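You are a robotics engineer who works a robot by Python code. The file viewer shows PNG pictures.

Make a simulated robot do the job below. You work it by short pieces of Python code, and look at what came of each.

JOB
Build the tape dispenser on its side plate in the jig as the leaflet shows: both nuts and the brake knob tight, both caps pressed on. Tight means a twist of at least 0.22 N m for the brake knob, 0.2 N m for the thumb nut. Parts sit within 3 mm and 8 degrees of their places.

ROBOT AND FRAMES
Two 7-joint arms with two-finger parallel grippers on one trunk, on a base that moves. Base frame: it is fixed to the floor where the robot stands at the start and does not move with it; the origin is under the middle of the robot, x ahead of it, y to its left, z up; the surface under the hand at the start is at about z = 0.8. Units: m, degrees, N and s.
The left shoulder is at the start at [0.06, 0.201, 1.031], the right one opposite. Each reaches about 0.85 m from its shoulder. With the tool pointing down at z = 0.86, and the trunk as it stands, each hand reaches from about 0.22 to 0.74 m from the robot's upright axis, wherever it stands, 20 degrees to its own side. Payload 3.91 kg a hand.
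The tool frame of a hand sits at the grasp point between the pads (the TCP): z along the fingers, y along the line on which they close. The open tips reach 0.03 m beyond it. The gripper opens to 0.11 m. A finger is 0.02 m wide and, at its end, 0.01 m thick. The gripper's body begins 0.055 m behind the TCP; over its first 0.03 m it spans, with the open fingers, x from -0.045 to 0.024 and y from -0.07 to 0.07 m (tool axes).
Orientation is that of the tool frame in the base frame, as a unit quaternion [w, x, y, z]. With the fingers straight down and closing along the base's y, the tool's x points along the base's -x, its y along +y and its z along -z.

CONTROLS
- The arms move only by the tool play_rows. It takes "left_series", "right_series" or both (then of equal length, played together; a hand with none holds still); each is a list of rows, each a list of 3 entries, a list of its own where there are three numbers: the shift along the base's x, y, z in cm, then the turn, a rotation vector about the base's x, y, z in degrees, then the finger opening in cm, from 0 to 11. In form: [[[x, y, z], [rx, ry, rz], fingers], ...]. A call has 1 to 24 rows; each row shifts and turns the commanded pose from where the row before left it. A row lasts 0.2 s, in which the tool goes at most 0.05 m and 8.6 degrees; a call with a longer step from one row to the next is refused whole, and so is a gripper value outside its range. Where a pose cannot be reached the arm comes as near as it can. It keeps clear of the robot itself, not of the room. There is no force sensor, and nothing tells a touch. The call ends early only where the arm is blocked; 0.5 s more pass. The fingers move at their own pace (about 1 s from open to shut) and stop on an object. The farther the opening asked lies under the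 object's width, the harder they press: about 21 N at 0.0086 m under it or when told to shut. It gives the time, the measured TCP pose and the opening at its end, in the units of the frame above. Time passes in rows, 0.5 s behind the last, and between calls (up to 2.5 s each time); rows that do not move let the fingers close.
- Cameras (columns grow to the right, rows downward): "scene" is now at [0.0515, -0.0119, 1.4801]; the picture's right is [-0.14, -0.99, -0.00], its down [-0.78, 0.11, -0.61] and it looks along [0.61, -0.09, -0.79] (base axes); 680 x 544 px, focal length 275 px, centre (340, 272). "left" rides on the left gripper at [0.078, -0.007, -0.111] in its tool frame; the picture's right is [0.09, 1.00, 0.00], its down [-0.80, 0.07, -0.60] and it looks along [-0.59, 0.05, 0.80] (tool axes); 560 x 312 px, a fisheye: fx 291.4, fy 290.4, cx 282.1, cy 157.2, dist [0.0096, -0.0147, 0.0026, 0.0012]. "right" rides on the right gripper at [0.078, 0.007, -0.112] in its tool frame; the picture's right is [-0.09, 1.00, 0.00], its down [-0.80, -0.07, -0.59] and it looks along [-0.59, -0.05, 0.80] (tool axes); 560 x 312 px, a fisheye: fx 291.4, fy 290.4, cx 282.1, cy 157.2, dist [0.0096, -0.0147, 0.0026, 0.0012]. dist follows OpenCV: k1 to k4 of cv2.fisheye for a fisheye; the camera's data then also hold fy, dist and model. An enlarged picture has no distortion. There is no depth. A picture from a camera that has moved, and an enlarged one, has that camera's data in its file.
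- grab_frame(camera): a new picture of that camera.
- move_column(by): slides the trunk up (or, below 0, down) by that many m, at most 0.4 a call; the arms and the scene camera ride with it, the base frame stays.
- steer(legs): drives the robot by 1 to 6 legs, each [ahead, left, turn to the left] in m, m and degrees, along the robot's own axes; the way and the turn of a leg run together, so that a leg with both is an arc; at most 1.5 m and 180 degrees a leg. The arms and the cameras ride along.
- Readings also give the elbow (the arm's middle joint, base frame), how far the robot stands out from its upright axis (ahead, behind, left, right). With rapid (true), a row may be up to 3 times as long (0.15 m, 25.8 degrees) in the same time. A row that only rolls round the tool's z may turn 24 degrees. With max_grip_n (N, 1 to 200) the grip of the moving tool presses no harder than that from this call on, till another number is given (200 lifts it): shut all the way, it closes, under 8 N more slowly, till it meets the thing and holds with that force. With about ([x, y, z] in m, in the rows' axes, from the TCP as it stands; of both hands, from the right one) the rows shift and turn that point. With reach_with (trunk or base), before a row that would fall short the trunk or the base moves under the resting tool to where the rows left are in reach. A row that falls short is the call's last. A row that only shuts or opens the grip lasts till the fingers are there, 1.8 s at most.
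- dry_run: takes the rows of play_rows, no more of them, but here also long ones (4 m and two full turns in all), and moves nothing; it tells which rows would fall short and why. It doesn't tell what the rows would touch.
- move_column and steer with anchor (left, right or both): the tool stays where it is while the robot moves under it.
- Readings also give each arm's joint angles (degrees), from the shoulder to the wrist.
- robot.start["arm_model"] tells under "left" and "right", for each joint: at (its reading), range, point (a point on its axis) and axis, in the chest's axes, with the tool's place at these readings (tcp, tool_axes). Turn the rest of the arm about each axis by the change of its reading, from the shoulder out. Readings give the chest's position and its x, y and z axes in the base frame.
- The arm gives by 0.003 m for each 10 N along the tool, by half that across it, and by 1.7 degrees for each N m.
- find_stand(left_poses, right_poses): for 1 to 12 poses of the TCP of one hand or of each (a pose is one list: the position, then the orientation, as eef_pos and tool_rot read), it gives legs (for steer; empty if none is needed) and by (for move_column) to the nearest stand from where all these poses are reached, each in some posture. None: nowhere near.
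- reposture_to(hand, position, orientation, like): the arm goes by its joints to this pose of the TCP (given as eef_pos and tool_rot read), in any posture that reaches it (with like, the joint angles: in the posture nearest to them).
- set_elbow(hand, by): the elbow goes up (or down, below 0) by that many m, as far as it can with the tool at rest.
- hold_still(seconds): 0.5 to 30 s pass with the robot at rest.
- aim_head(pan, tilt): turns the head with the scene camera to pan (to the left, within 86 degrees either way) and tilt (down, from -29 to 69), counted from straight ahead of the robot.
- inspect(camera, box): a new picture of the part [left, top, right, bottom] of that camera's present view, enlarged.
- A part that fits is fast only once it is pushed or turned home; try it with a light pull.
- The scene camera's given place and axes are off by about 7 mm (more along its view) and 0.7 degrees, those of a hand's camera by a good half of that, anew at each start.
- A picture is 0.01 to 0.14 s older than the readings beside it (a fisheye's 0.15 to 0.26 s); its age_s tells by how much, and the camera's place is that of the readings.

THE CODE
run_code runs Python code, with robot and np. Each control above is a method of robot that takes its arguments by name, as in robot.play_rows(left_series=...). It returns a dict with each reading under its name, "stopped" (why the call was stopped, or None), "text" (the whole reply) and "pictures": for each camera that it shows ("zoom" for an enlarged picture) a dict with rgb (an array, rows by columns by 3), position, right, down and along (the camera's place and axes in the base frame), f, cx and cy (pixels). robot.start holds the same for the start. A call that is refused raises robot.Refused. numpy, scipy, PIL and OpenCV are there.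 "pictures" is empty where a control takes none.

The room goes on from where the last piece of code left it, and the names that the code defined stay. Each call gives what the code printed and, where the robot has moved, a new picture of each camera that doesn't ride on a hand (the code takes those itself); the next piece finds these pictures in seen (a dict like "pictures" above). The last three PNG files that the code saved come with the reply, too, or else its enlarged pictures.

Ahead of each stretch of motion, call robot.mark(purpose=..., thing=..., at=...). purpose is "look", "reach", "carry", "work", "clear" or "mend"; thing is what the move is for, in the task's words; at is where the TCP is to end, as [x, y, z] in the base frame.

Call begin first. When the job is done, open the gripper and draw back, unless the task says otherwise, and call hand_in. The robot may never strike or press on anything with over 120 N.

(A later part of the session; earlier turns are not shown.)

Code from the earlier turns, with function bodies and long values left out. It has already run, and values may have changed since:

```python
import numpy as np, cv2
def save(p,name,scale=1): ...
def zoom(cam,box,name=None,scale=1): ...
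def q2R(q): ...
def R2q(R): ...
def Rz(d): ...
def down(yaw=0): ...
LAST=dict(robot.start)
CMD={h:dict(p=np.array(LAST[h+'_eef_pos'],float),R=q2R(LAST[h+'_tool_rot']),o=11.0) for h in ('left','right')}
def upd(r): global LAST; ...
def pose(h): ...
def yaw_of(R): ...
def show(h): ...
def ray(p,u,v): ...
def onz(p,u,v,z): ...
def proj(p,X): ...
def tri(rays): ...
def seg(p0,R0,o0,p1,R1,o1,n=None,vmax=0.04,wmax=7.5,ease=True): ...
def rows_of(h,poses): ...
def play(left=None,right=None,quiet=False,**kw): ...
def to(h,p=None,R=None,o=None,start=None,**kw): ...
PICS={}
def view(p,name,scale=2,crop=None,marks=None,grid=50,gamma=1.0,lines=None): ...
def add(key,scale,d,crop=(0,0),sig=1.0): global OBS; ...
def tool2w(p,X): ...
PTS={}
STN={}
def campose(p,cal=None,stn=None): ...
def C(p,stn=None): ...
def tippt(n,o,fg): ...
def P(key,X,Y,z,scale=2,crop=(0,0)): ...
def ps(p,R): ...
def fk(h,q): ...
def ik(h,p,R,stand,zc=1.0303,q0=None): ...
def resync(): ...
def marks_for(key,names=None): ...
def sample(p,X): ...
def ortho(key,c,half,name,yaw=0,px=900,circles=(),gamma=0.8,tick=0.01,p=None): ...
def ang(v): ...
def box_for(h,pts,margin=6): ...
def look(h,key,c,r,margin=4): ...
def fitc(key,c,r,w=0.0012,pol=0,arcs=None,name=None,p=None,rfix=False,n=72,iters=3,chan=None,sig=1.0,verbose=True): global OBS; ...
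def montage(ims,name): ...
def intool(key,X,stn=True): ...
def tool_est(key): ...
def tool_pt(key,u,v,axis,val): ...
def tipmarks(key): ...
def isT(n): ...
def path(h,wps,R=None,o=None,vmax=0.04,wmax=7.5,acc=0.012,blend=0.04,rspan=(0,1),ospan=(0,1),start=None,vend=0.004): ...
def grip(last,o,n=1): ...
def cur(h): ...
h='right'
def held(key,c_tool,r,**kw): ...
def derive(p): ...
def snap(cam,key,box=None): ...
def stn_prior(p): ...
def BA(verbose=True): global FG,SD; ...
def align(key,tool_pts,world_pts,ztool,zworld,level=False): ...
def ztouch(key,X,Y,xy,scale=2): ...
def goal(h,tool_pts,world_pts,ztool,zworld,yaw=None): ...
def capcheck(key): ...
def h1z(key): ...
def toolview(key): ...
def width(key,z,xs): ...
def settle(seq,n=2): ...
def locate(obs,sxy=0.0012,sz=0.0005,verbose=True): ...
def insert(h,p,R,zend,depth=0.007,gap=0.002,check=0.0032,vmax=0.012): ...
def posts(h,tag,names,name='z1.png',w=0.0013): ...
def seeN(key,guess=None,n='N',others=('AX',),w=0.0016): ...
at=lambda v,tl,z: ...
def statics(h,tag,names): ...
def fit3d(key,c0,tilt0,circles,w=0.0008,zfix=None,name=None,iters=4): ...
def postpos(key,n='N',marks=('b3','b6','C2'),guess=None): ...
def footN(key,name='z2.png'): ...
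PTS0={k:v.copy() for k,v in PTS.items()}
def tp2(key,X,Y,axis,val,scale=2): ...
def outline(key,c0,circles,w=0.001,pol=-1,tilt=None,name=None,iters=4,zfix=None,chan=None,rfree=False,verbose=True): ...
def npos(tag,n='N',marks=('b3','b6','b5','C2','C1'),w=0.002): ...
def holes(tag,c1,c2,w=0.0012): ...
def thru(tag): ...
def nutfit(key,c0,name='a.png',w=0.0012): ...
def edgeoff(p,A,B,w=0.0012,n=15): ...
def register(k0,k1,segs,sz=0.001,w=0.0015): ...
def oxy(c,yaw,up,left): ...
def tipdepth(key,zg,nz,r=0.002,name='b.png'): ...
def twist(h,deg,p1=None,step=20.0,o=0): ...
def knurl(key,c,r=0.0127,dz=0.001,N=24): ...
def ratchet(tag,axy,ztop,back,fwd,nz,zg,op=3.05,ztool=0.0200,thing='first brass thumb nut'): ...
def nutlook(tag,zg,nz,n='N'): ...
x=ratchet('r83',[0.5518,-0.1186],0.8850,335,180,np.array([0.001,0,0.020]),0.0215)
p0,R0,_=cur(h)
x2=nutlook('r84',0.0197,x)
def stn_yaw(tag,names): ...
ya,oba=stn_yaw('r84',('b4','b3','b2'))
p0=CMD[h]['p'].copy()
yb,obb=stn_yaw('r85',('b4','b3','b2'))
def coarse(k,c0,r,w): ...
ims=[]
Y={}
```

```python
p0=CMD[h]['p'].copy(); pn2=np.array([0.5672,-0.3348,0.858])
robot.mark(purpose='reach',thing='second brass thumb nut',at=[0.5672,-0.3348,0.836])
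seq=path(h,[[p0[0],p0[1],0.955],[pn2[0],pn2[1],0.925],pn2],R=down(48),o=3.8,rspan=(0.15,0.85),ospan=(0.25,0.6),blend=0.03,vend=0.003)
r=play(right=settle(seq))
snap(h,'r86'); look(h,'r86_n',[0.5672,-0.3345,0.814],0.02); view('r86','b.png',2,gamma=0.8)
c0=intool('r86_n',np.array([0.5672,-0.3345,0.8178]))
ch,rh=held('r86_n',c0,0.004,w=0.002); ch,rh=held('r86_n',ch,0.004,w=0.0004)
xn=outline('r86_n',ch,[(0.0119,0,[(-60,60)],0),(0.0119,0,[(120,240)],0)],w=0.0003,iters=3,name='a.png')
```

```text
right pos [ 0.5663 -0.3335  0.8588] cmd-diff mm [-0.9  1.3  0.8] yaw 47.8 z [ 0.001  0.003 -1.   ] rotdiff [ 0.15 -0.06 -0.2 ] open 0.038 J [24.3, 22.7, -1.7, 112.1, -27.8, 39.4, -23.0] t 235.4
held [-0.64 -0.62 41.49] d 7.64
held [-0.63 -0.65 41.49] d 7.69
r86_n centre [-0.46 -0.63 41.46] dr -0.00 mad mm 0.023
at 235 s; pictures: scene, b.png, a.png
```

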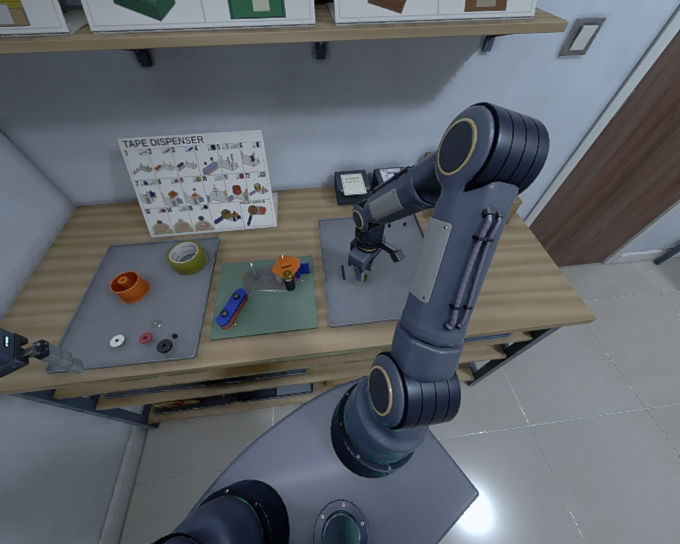

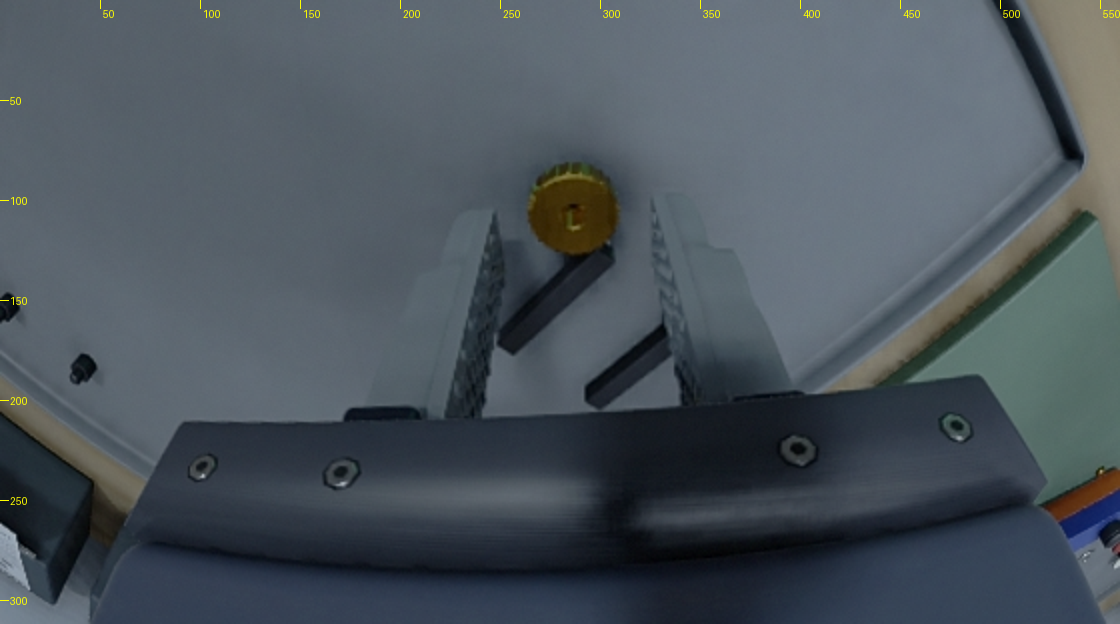

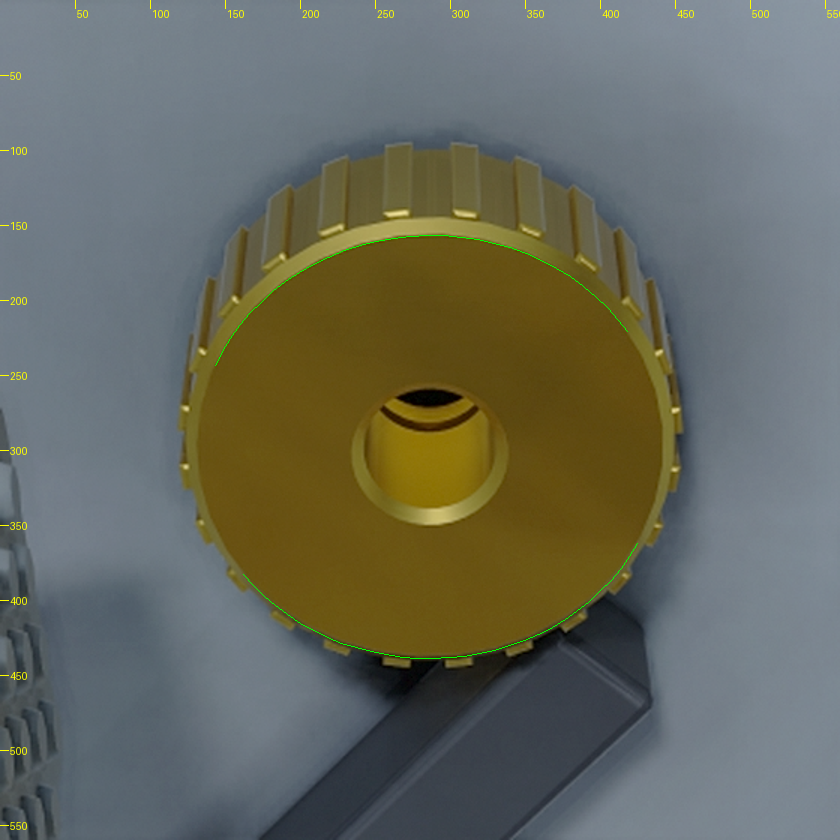

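```python
tp,tR=tool_est('r86_n'); pg=CMD[h]['p']+tR.apply(xn-[0.0003,0,0.020]); print(pg)
seq=path(h,[pg],vmax=0.01,acc=0.004,vend=0.002)
r=play(right=seq+grip(seq[-1],0,2))
look(h,'r87_n',[0.5672,-0.3345,0.814],0.018)
ch,rh=held('r87_n',np.array([0.0003,0,0.020]),0.004,w=0.0015)
NZ2=outline('r87_n',ch,[(0.0119,0,[(-60,60)],0),(0.0119,0,[(120,240)],0)],w=0.0004,iters=3,name='c.png'); NH=0.013
if abs(LAST['right_opening']-0.024)<0.001 and np.linalg.norm(NZ2-[0,0,0.02])<0.003:
    ph,Rh=goal(h,NZ2,PTS['F']+[0.0005,0,0],NZ2[2]+NH,PTS['F'][2]+0.036,yaw=218); print(ph)
    robot.mark(purpose='carry',thing='second brass thumb nut',at=[float(ph[0]),float(ph[1]),0.908])
    p0=CMD[h]['p'].copy()
    seq=path(h,[[p0[0],p0[1],0.93],[ph[0],ph[1]-0.025,0.972],[ph[0],ph[1],0.968],ph],R=[0,0,np.radians(170)],rspan=(0.08,0.9),blend=0.03,vend=0.002,acc=0.009,wmax=8.3)
    r=play(right=settle(seq))
    snap(h,'r88'); view('r88','b.png',2,gamma=0.7,marks=marks_for('r88',['N','b4','F','b3','b5','AX','b6','b1','b2']))
    look(h,'r88_c',PTS['F']-[0,0,0.006],0.04); view('r88_c','a.png',1.6,gamma=0.7,marks=marks_for('r88_c',['F']))
```

```text
[ 0.56817527 -0.3346558   0.83654128]
right pos [ 0.5672 -0.3351  0.8381] cmd-diff mm [-1.  -0.4  1.6] yaw 47.8 z [ 0.001  0.003 -1.   ] rotdiff [ 0.15 -0.06 -0.2 ] open 0.0239 J [24.7, 25.8, -2.6, 112.0, -28.9, 36.2, -22.3] t 237.4
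held [-0.17  0.   20.  ] d 7.57
r87_n centre [-0.16  0.04 20.32] dr -0.00 mad mm 0.055
[ 0.61940151 -0.10096794  0.9521231 ]
right pos [ 0.619  -0.1002  0.9546] cmd-diff mm [-0.4  0.8  2.5] yaw -142.4 z [-0.003 -0.003 -1.   ] rotdiff [-0.18  0.18 -0.44] open 0.0239 J [15.1, 41.7, 33.3, 80.2, -43.1, 73.9, -159.3] t 243.5
at 244 s; pictures: scene, c.png, b.png, a.png
```

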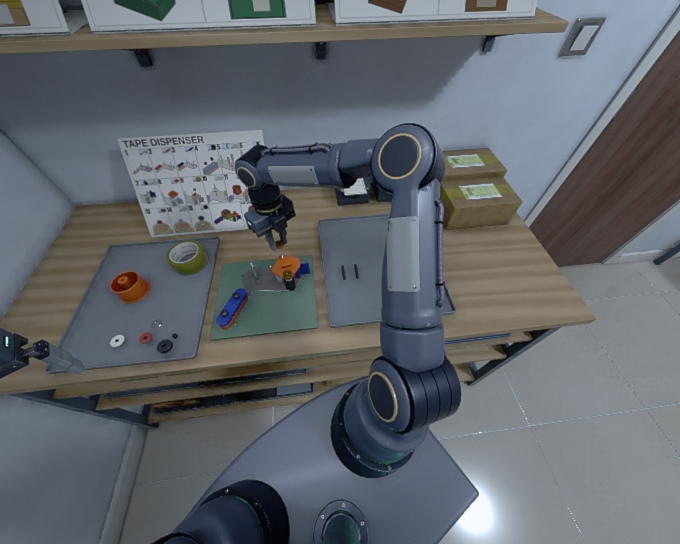

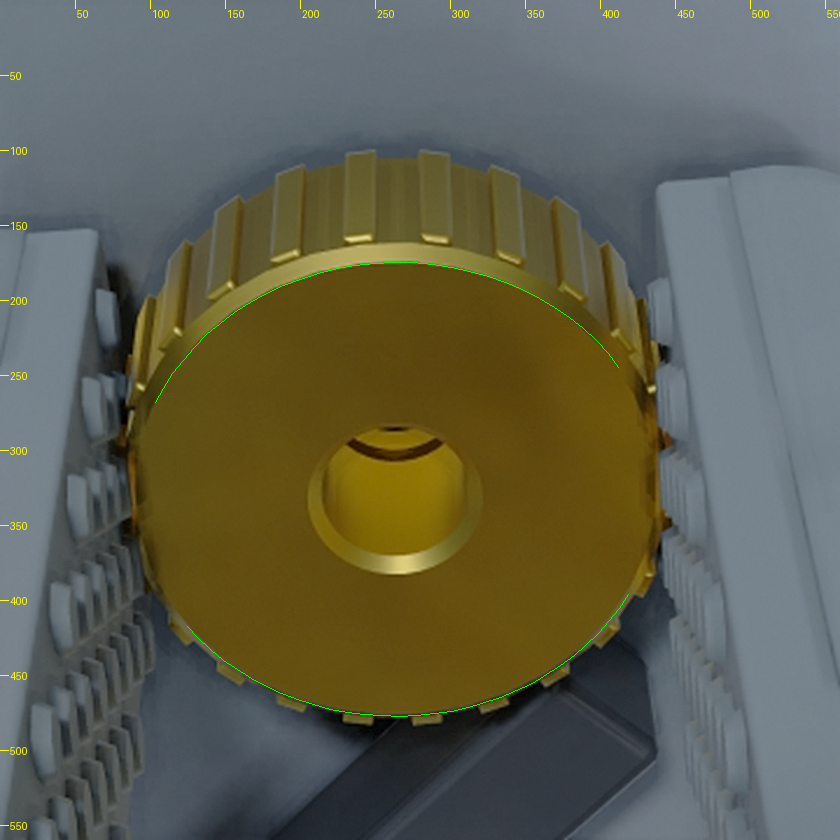

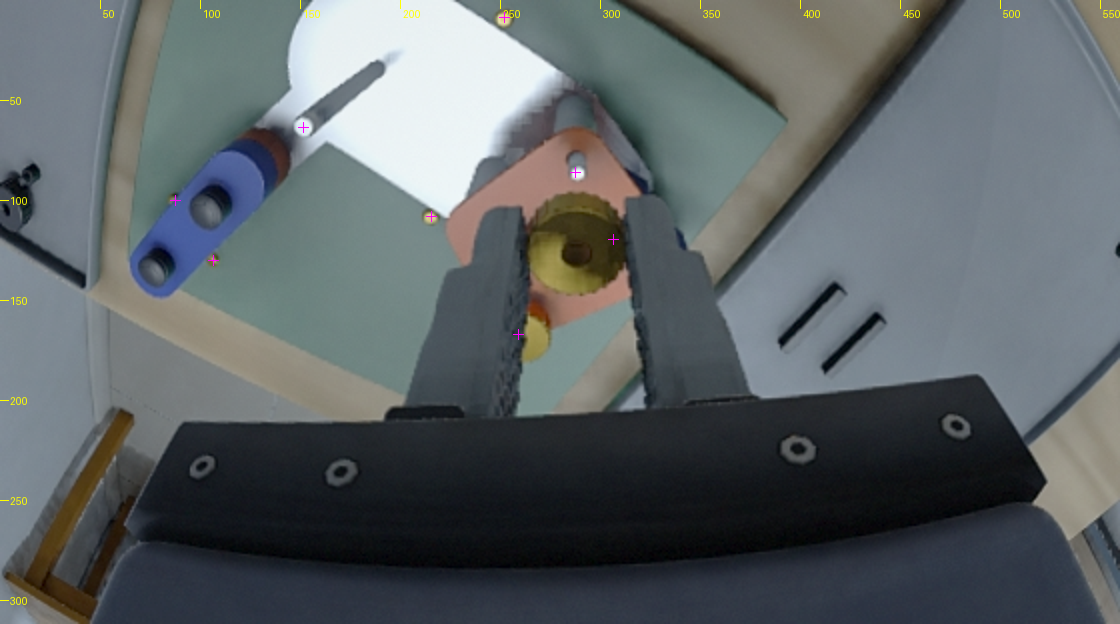

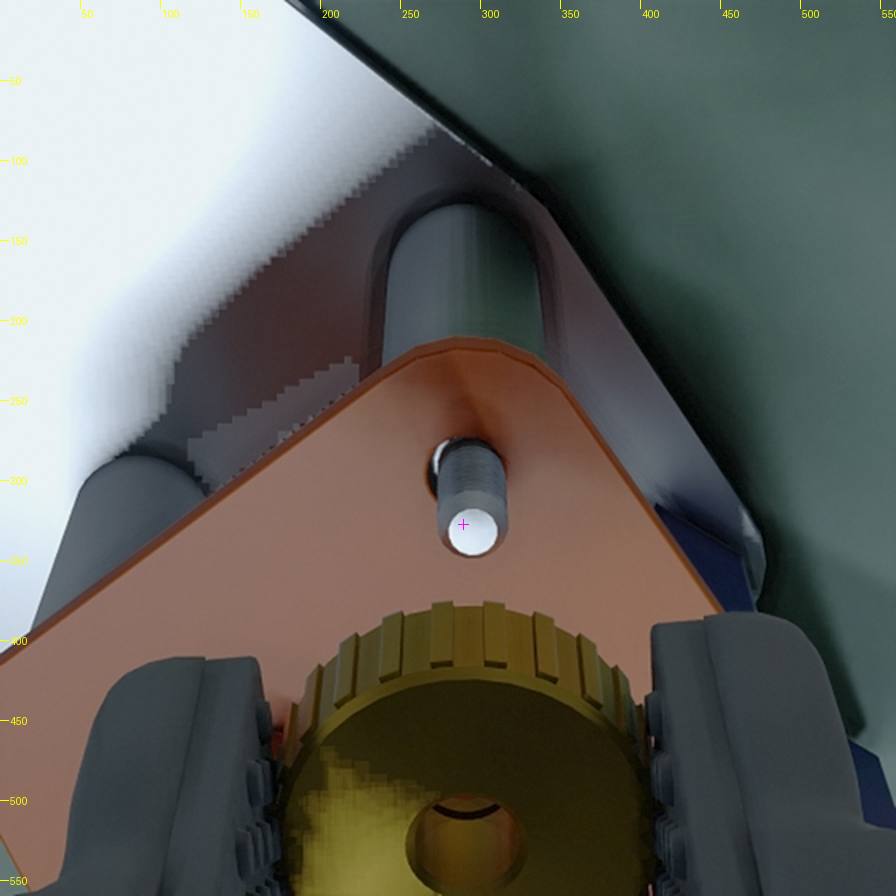

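```python
ob=statics(h,'r88',('b3','b5')); locate(ob,sz=0.0004)
of=posts(h,'r88',['F','AX'],name='a.png',w=0.003); cF=of[0][2].copy(); cA=of[1][2].copy(); print(((cF-PTS['F'])*1000).round(2),((cA-PTS['AX'])*1000).round(2),(intool('r88F',cF)*1000).round(2),np.linalg.norm((cF-cA)[:2]),np.linalg.norm((PTS0['F']-PTS0['AX'])[:2]))
PTS['F']=cF.copy(); PTS['AX']=cA.copy()
pa,Ra=align('r88F',NZ2,cF,NZ2[2]+NH,PTS['F'][2]+0.002)
r=play(right=settle(path(h,[pa+[0,0,0.02],pa],vmax=0.012,acc=0.003,blend=0.004,vend=0.002)))
snap(h,'r89'); ob=posts(h,'r89',['AX'],name='b.png',w=0.003)+statics(h,'r89',('b3',)); locate(ob,sz=0.0005)
print((intool('r89AX',cF)*1000).round(2),NZ2*1000)
```

```text
fit r88b3 [ 0.53893 -0.07111  0.81479] d 5.73 mad 0.034 n 72
fit r88b5 [ 0.63781 -0.05484  0.81531] d 5.52 mad 0.018 n 72
located; residual mm [ 0.1  -0.25 -0.07  0.13] off [-0.6 -0.2  2.1] tilt [-0.0025 -0.0047]
fit r88F [ 0.61937 -0.102    0.8838 ] d 4.03 mad 0.008 n 72
fit r88AX [ 0.59398 -0.01826  0.8946 ] d 5.97 mad 0.015 n 72
[ 0.57 -1.3   0.  ] [ 0.97 -0.23  0.  ] [ 0.33  0.87 70.43] 0.08749793205465299 0.0870764561013312
shift mm [  0.8   -0.52 -35.11] turn 0.00
right pos [ 0.6205 -0.1011  0.9194] cmd-diff mm [0.3 0.4 2.4] yaw -142.2 z [-0.004 -0.006 -1.   ] rotdiff [-0.33  0.25 -0.19] open 0.0239 J [16.0, 44.2, 31.8, 82.2, -45.0, 69.4, -158.2] t 245.2
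fit r89AX [ 0.59568 -0.01759  0.8946 ] d 5.99 mad 0.016 n 72
fit r89b3 [ 0.54141 -0.07081  0.81479] d 5.75 mad 0.035 n 72
located; residual mm [ 0.03  0.14 -0.03 -0.16] off [-0.2 -0.8  2.1] tilt [-0.003  -0.0036]
[-0.11 -0.66 35.31] [-0.1612921   0.04157208 20.32310464]
at 245 s; pictures: scene, b.png, t.png, z1.png
```

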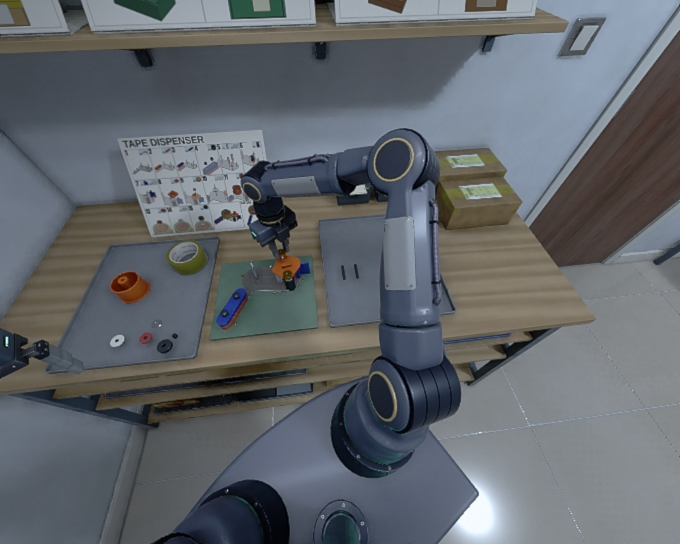

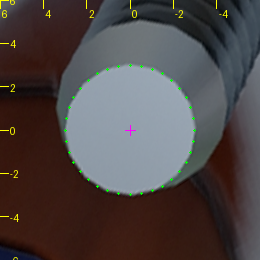

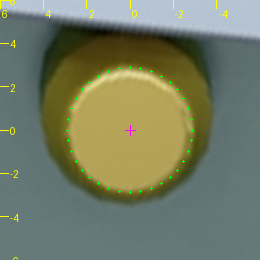

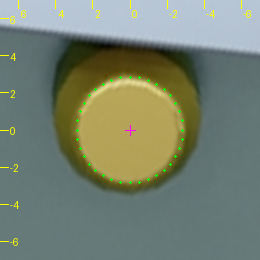

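```python
tp,tR=tool_est('r89'); pn=CMD[h]['p']+tR.apply([0.0002,-0.0007,0])*[1,1,0]; R0=CMD[h]['R']
r=play(right=settle([(pn-[0,0,d],R0,0) for d in (0.0005,0.002,0.004,0.006,0.007)],1))
x=nutlook('r90',0.028,NZ2)
ob=posts(h,'r90',['AX'],name='t.png',w=0.003)+statics(h,'r90',('b3',)); locate(ob,sz=0.002); print((intool('r90AX',cF)*1000).round(2))
view('r90_n','b.png',1.4,gamma=0.7)
```

```text
right pos [ 0.6199 -0.101   0.912 ] cmd-diff mm [-0.  -0.2  2. ] yaw -142.3 z [-0.004 -0.006 -1.   ] rotdiff [-0.33  0.25 -0.33] open 0.0239 J [16.0, 44.9, 31.4, 82.5, -45.4, 68.6, -157.9] t 246.5
r90_n centre [-1.500e-01 -1.000e-02  2.033e+01] dr -0.00 mad mm 0.036
r90_n post top [-0.15  0.19 27.5 ] below nut top by 7.2 mm
fit r90AX [ 0.59334 -0.0188   0.8946 ] d 6.04 mad 0.016 n 72
fit r90b3 [ 0.53915 -0.07265  0.81479] d 5.79 mad 0.039 n 72
located; residual mm [-0.01  0.11  0.   -0.14] off [-0.4 -0.4  1.5] tilt [-0.0022 -0.0045]
[-0.54  0.47 27.71]
at 247 s; pictures: scene, t.png, z1.png, b.png
```

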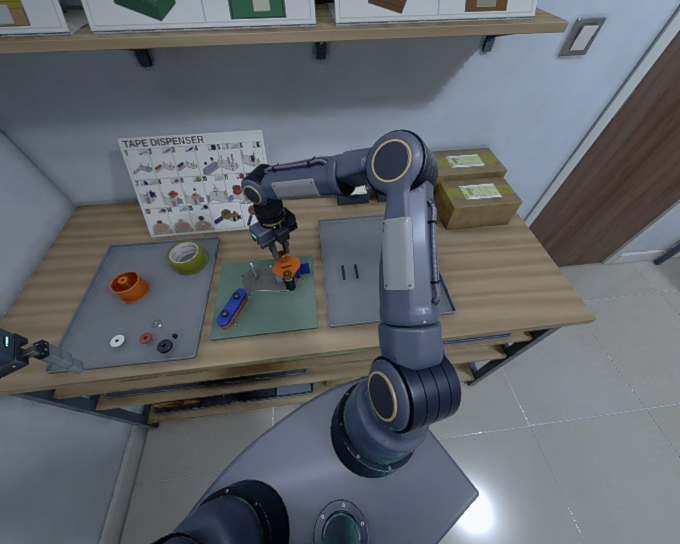

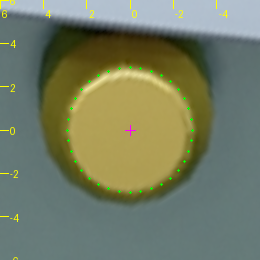

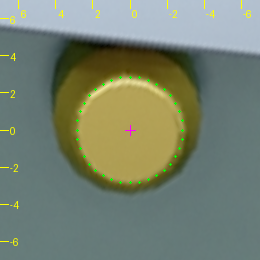

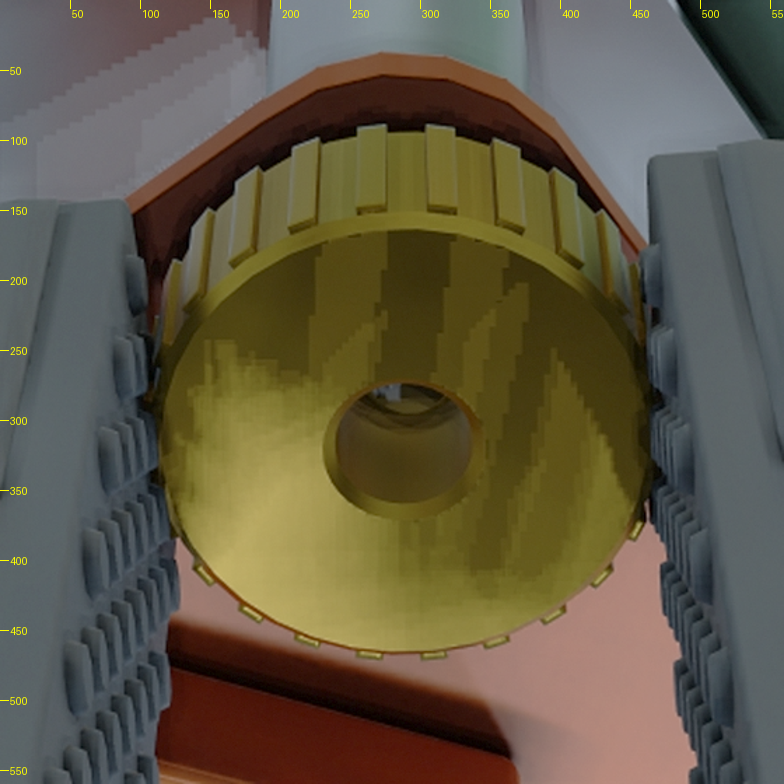

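```python
robot.mark(purpose='work',thing='second brass thumb nut',at=[0.6198,-0.101,0.905])
pn=CMD[h]['p'].copy(); R0=CMD[h]['R']; axF=pn[:2]+[0,-0.0002]
s1=[(np.r_[axF,pn[2]-d],R0,0) for d in (0.002,0.004,0.005)]
keep=dict(CMD[h]); CMD[h]=dict(p=s1[-1][0],R=R0,o=0); s2=twist(h,-335); CMD[h]=keep
print(len(s1+s2),robot.dry_run(right_series=rows_of(h,s1+s2))['text'][:200])
r=play(right=settle(s1+s2,1))
x=nutlook('r91b',0.0245,NZ2); print(knurl('r90_n',NZ2,0.0128,0.001),knurl('r91b_n',x,0.0128,0.001))
```

```text
23 every row is in reach
right pos [ 0.6206 -0.1     0.9077] cmd-diff mm [0.7 1.  2.7] yaw -116.9 z [ 0.003  0.002 -1.   ] rotdiff [ 0.12 -0.2   0.09] open 0.0239 J [-28.8, 48.3, -41.9, 82.8, 11.8, 56.9, 138.7] t 251.8
r91b_n centre [-0.18 -0.   20.54] dr -0.00 mad mm 0.013
r91b_n post top [-0.18 -0.   24.5 ] below nut top by 4.0 mm
-2.085514116849946 -2.8055675914242877
at 253 s; pictures: scene, a.png
```

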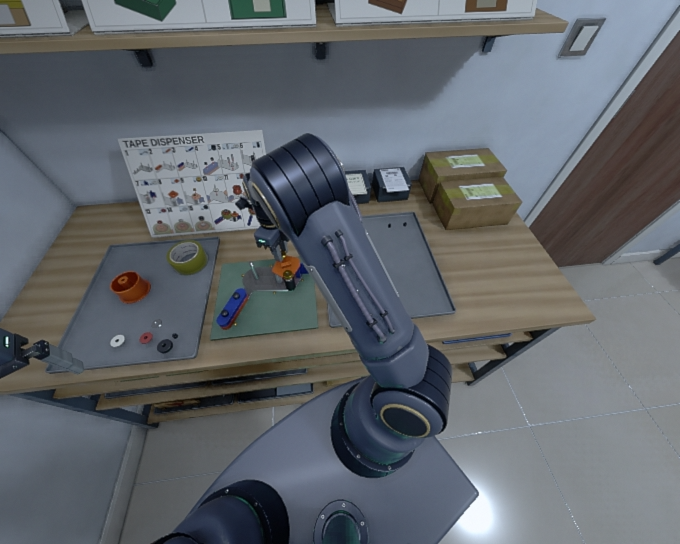

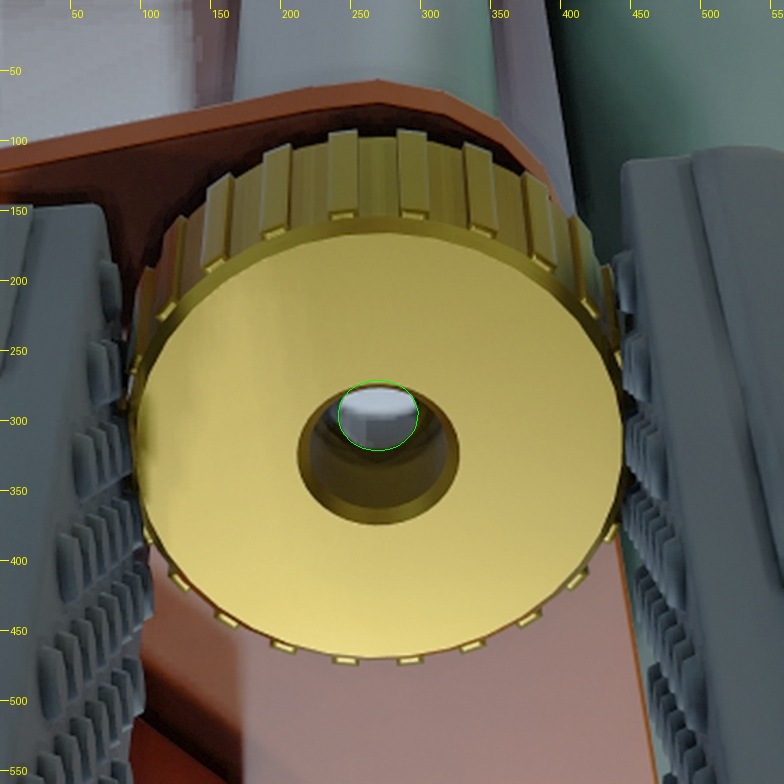

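```python
T2_='second brass thumb nut'
x=ratchet('r92',axF,0.8878,337,358,np.array([0.0,0,0.020]),0.024,op=2.95,thing=T2_)
print(np.round(x*1000,2))
```

```text
right pos [ 0.6199 -0.101   0.9083] cmd-diff mm [-0.   0.   1.5] yaw -140.1 z [-0.007 -0.005 -1.   ] rotdiff [-0.26  0.39 -0.12] open 0.0239 J [16.5, 45.4, 32.1, 82.5, -46.0, 68.5, -159.8] t 258.9
r92a_n centre [ 0.52  0.09 20.26] dr -0.00 mad mm 0.040
r92a_n post top [ 5.20e-01 -1.00e-02  2.45e+01] below nut top by 4.2 mm
right pos [ 0.619  -0.1005  0.9083] cmd-diff mm [-0.9  0.5  2.3] yaw -138.1 z [-0.003  0.003 -1.   ] rotdiff [ 0.17  0.19 -0.06] open 0.0239 J [-31.2, 50.0, -46.5, 83.0, 16.6, 57.6, 156.5] t 267.3
r92b_n centre [ 4.00e-01 -2.00e-02  2.07e+01] dr -0.00 mad mm 0.012
r92b_n post top [ 4.00e-01 -2.00e-02  2.38e+01] below nut top by 3.1 mm
knurl phase 4.41 4.59
[ 4.00e-01 -2.00e-02  2.07e+01]
at 269 s; pictures: scene, b.png, a.png
```

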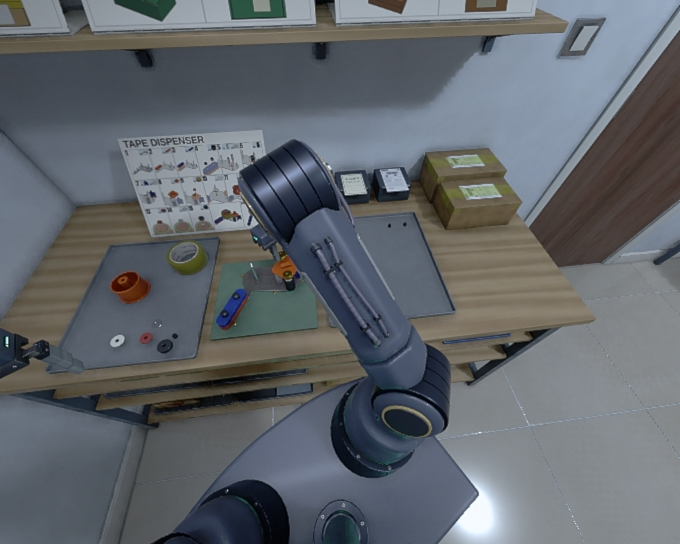

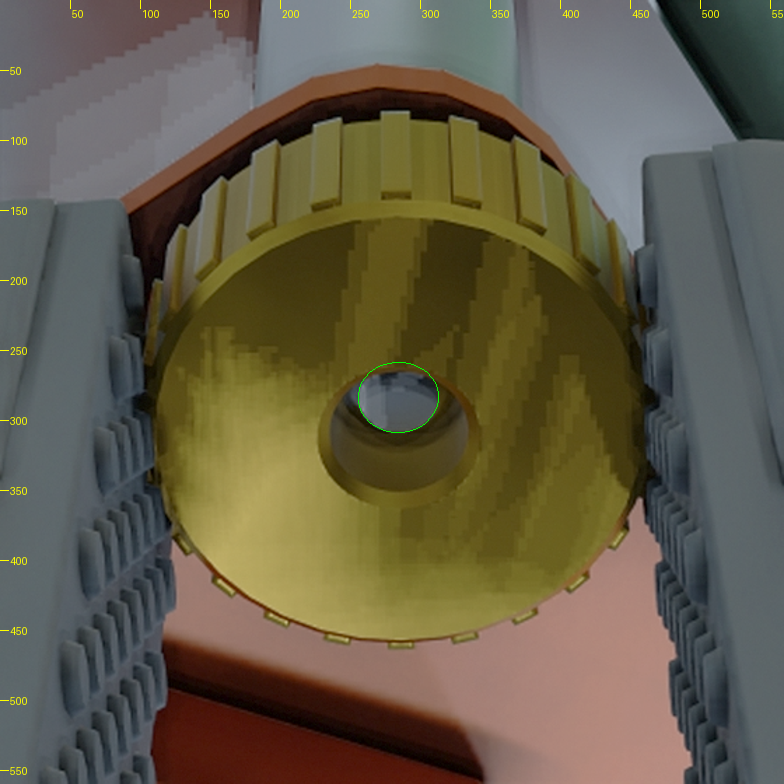

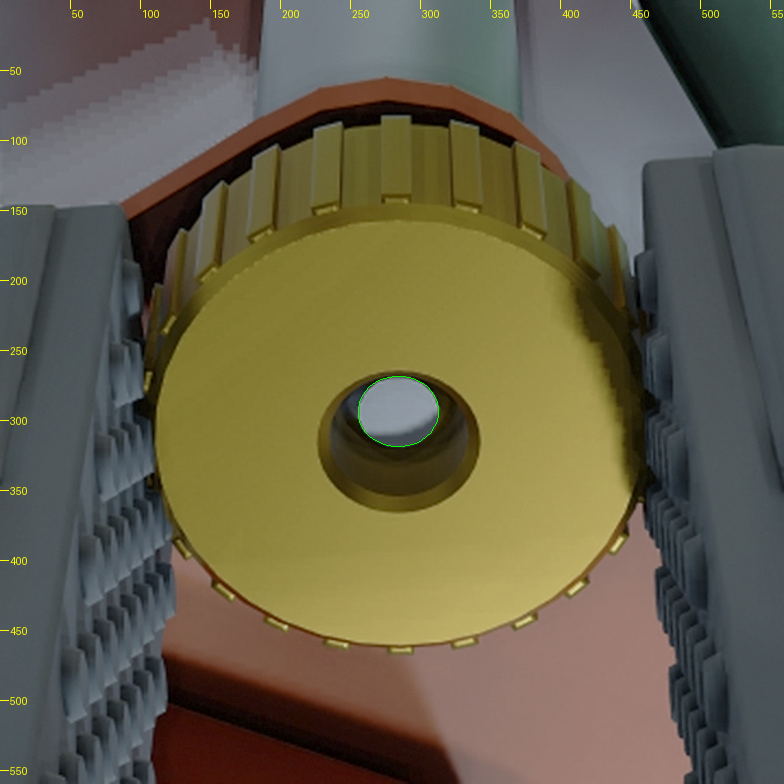

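```python
x=ratchet('r93',axF,0.8868,360,362,np.array([0.0004,0,0.020]),0.023,op=2.95,thing=T2_)
```

```text
right pos [ 0.6198 -0.1006  0.9067] cmd-diff mm [-0.1  0.4  0.9] yaw -137.7 z [-0.003  0.001 -1.   ] rotdiff [0.07 0.15 0.31] open 0.0239 J [17.0, 45.5, 32.5, 82.9, -46.5, 68.1, -161.9] t 275.1
r93a_n centre [ 0.14 -0.05 20.22] dr -0.00 mad mm 0.023
r93a_n post top [ 0.14 -0.05 23.3 ] below nut top by 3.1 mm
right pos [ 0.6209 -0.1009  0.9068] cmd-diff mm [1.  0.1 1.8] yaw -140.2 z [-0.001  0.002 -1.   ] rotdiff [ 0.11  0.04 -0.23] open 0.0242 J [-30.7, 49.8, -45.7, 83.0, 15.8, 57.4, 159.2] t 283.5
r93b_n centre [ 2.900e-01 -2.000e-02  2.006e+01] dr -0.00 mad mm 0.012
r93b_n post top [ 2.90e-01 -2.00e-02  2.21e+01] below nut top by 2.0 mm
knurl phase 4.38 5.01
at 285 s; pictures: scene, b.png, a.png
```

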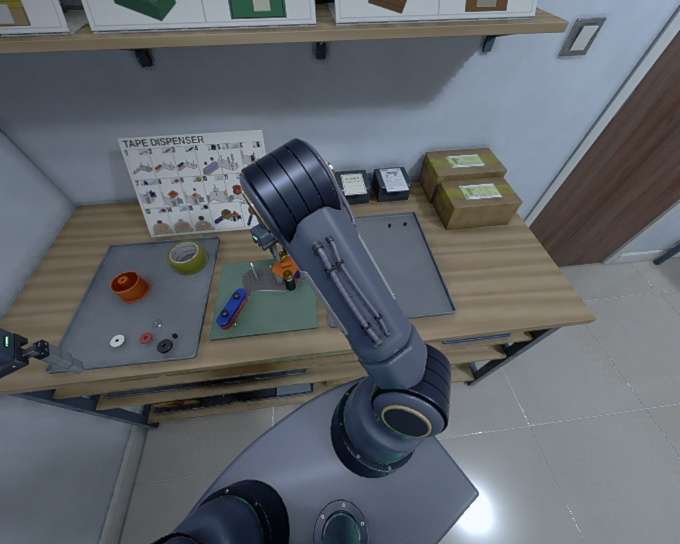

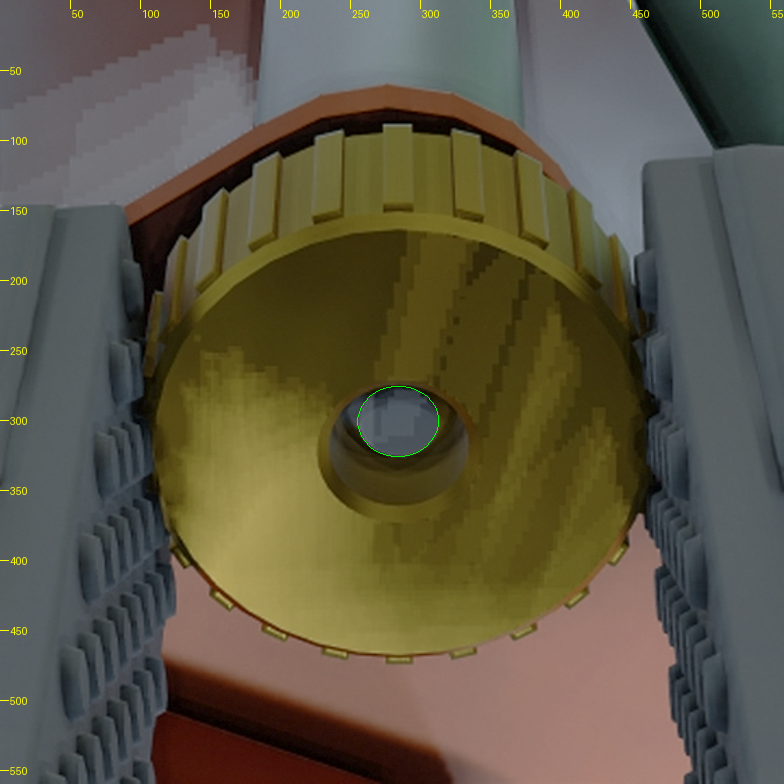

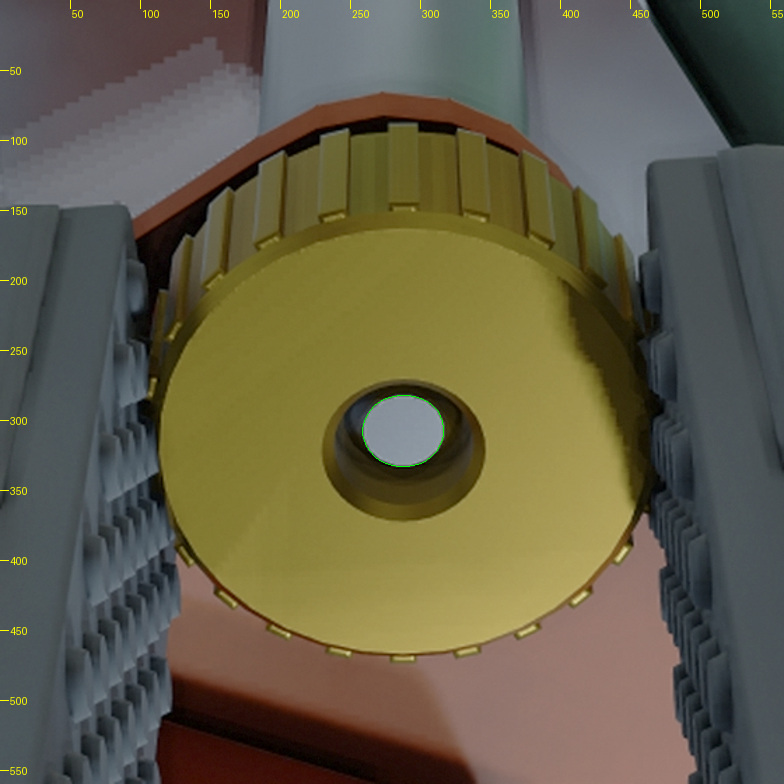

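```python
x=ratchet('r94',axF,0.8858,362,352,np.array([0.0004,0,0.020]),0.022,op=2.95,thing=T2_)
```

```text
right pos [ 0.6212 -0.1009  0.907 ] cmd-diff mm [1.3 0.1 2.2] yaw -138.1 z [-0.006 -0.002 -1.   ] rotdiff [-0.12  0.32 -0.06] open 0.0242 J [17.4, 45.9, 33.5, 82.7, -47.3, 68.8, -161.2] t 290.8
r94a_n centre [ 0.58 -0.03 20.36] dr -0.00 mad mm 0.020
r94a_n post top [ 0.58 -0.03 22.5 ] below nut top by 2.1 mm
right pos [ 0.6199 -0.1012  0.9048] cmd-diff mm [-0.  -0.2  0.8] yaw -129.9 z [-0.003 -0.004 -1.   ] rotdiff [-0.2   0.16  0.05] open 0.0241 J [-29.7, 49.4, -43.9, 82.8, 13.8, 57.3, 150.5] t 299.3
r94b_n centre [ 6.500e-01 -2.000e-02  2.034e+01] dr -0.00 mad mm 0.012
r94b_n post top [ 6.50e-01 -2.00e-02  2.14e+01] below nut top by 1.1 mm
knurl phase 6.63 -7.38
at 301 s; pictures: scene, b.png, a.png
```

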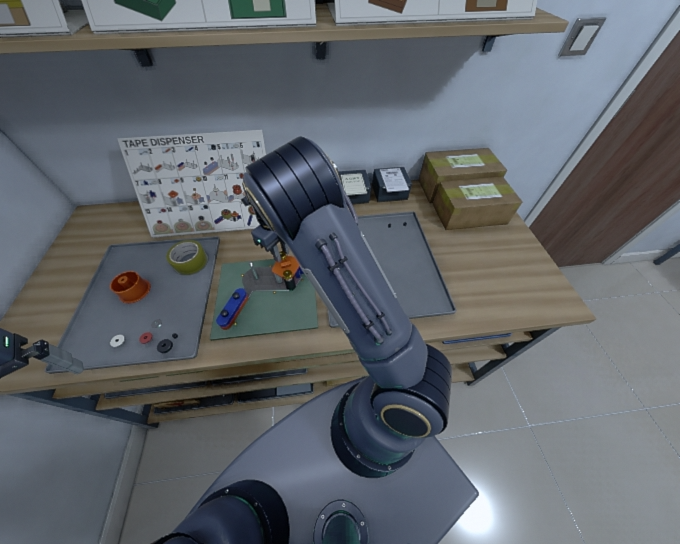

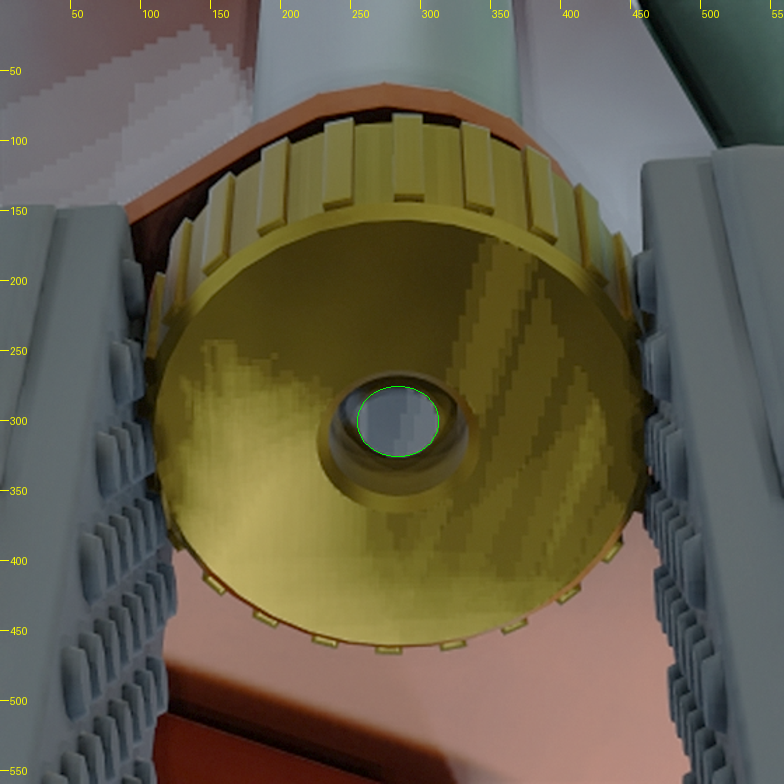

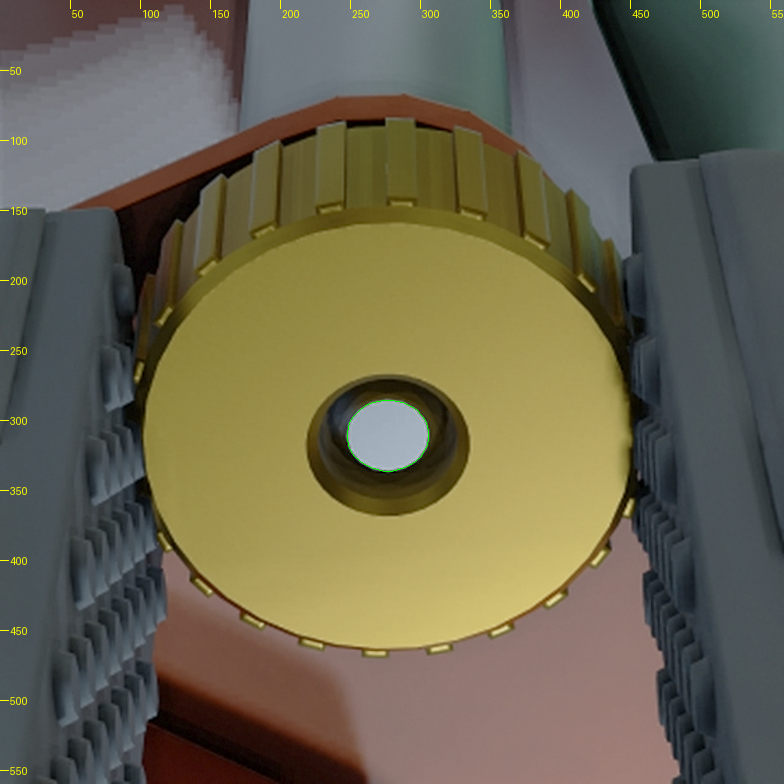

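```python
p0,R0,_=cur(h)
r=play(right=settle([(p0,Rz(-5)*R0,0),(p0,Rz(-11)*R0,0)],1))
x2=nutlook('r95',0.0214,x); print(knurl('r94b_n',x,0.0128,0.001),knurl('r95_n',x2,0.0128,0.001))
```

```text
right pos [ 0.62   -0.1014  0.9051] cmd-diff mm [ 0.1 -0.4  1.1] yaw -140.8 z [-0.006 -0.002 -1.   ] rotdiff [-0.11  0.32  0.15] open 0.0241 J [-31.0, 50.3, -46.5, 82.8, 16.4, 57.7, 159.5] t 304.3
r95_n centre [ 6.900e-01 -1.000e-02  2.026e+01] dr -0.00 mad mm 0.010
r95_n post top [ 6.90e-01 -1.00e-02  2.13e+01] below nut top by 1.0 mm
-7.380669708804156 -7.2687172490574445
at 304 s; pictures: scene, a.png
```

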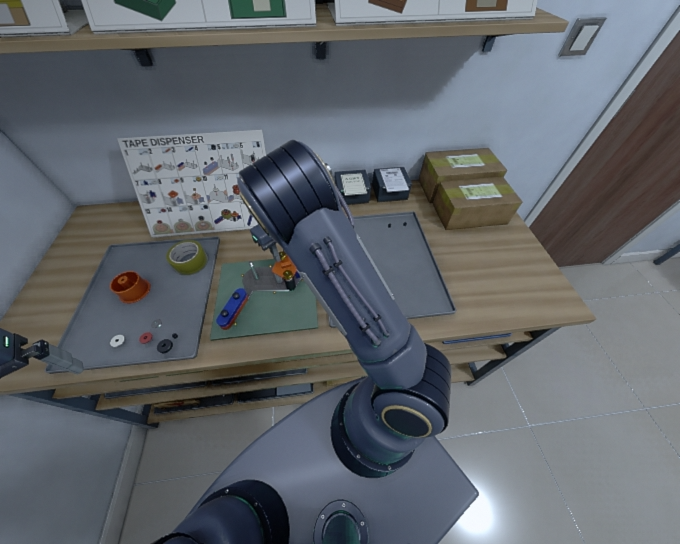

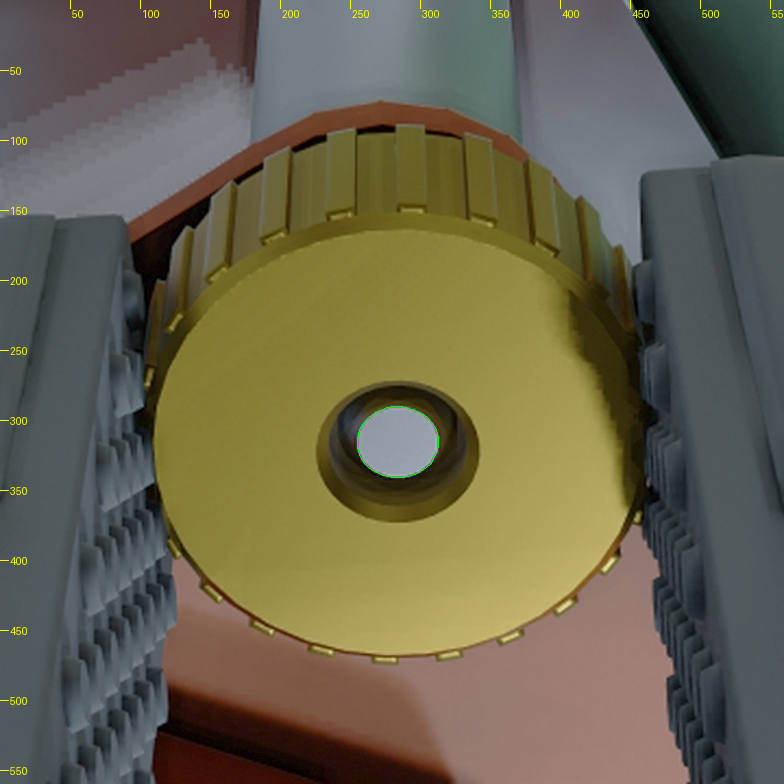

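```python
x=ratchet('r96',axF,0.8848,261,112,np.array([0.0004,0,0.020]),0.021,op=2.95,thing=T2_)
```

```text
right pos [ 0.6197 -0.1013  0.9046] cmd-diff mm [-0.2 -0.3  0.8] yaw 120.0 z [-0.005  0.007 -1.   ] rotdiff [ 0.43  0.28 -0.  ] open 0.0239 J [5.9, 42.2, 14.1, 83.1, -33.4, 61.8, -67.3] t 309.2
r96a_n centre [ 1.02 -0.04 19.33] dr -0.00 mad mm 0.053
r96a_n post top [ 1.02 -0.04 20.5 ] below nut top by 1.2 mm
right pos [ 0.6201 -0.1027  0.9053] cmd-diff mm [ 0.2 -1.7  2.3] yaw 7.8 z [ 0.  0. -1.] rotdiff [ 0.   0.  -0.2] open 0.0237 J [-10.4, 42.1, -11.2, 83.1, -15.2, 57.0, 32.6] t 311.4
r96b_n centre [ 1.37 -0.05 20.19] dr -0.00 mad mm 0.011
r96b_n post top [ 1.37 -0.05 21.  ] below nut top by 0.8 mm
knurl phase -1.69 4.58
at 311 s; pictures: scene, b.png, a.png
```

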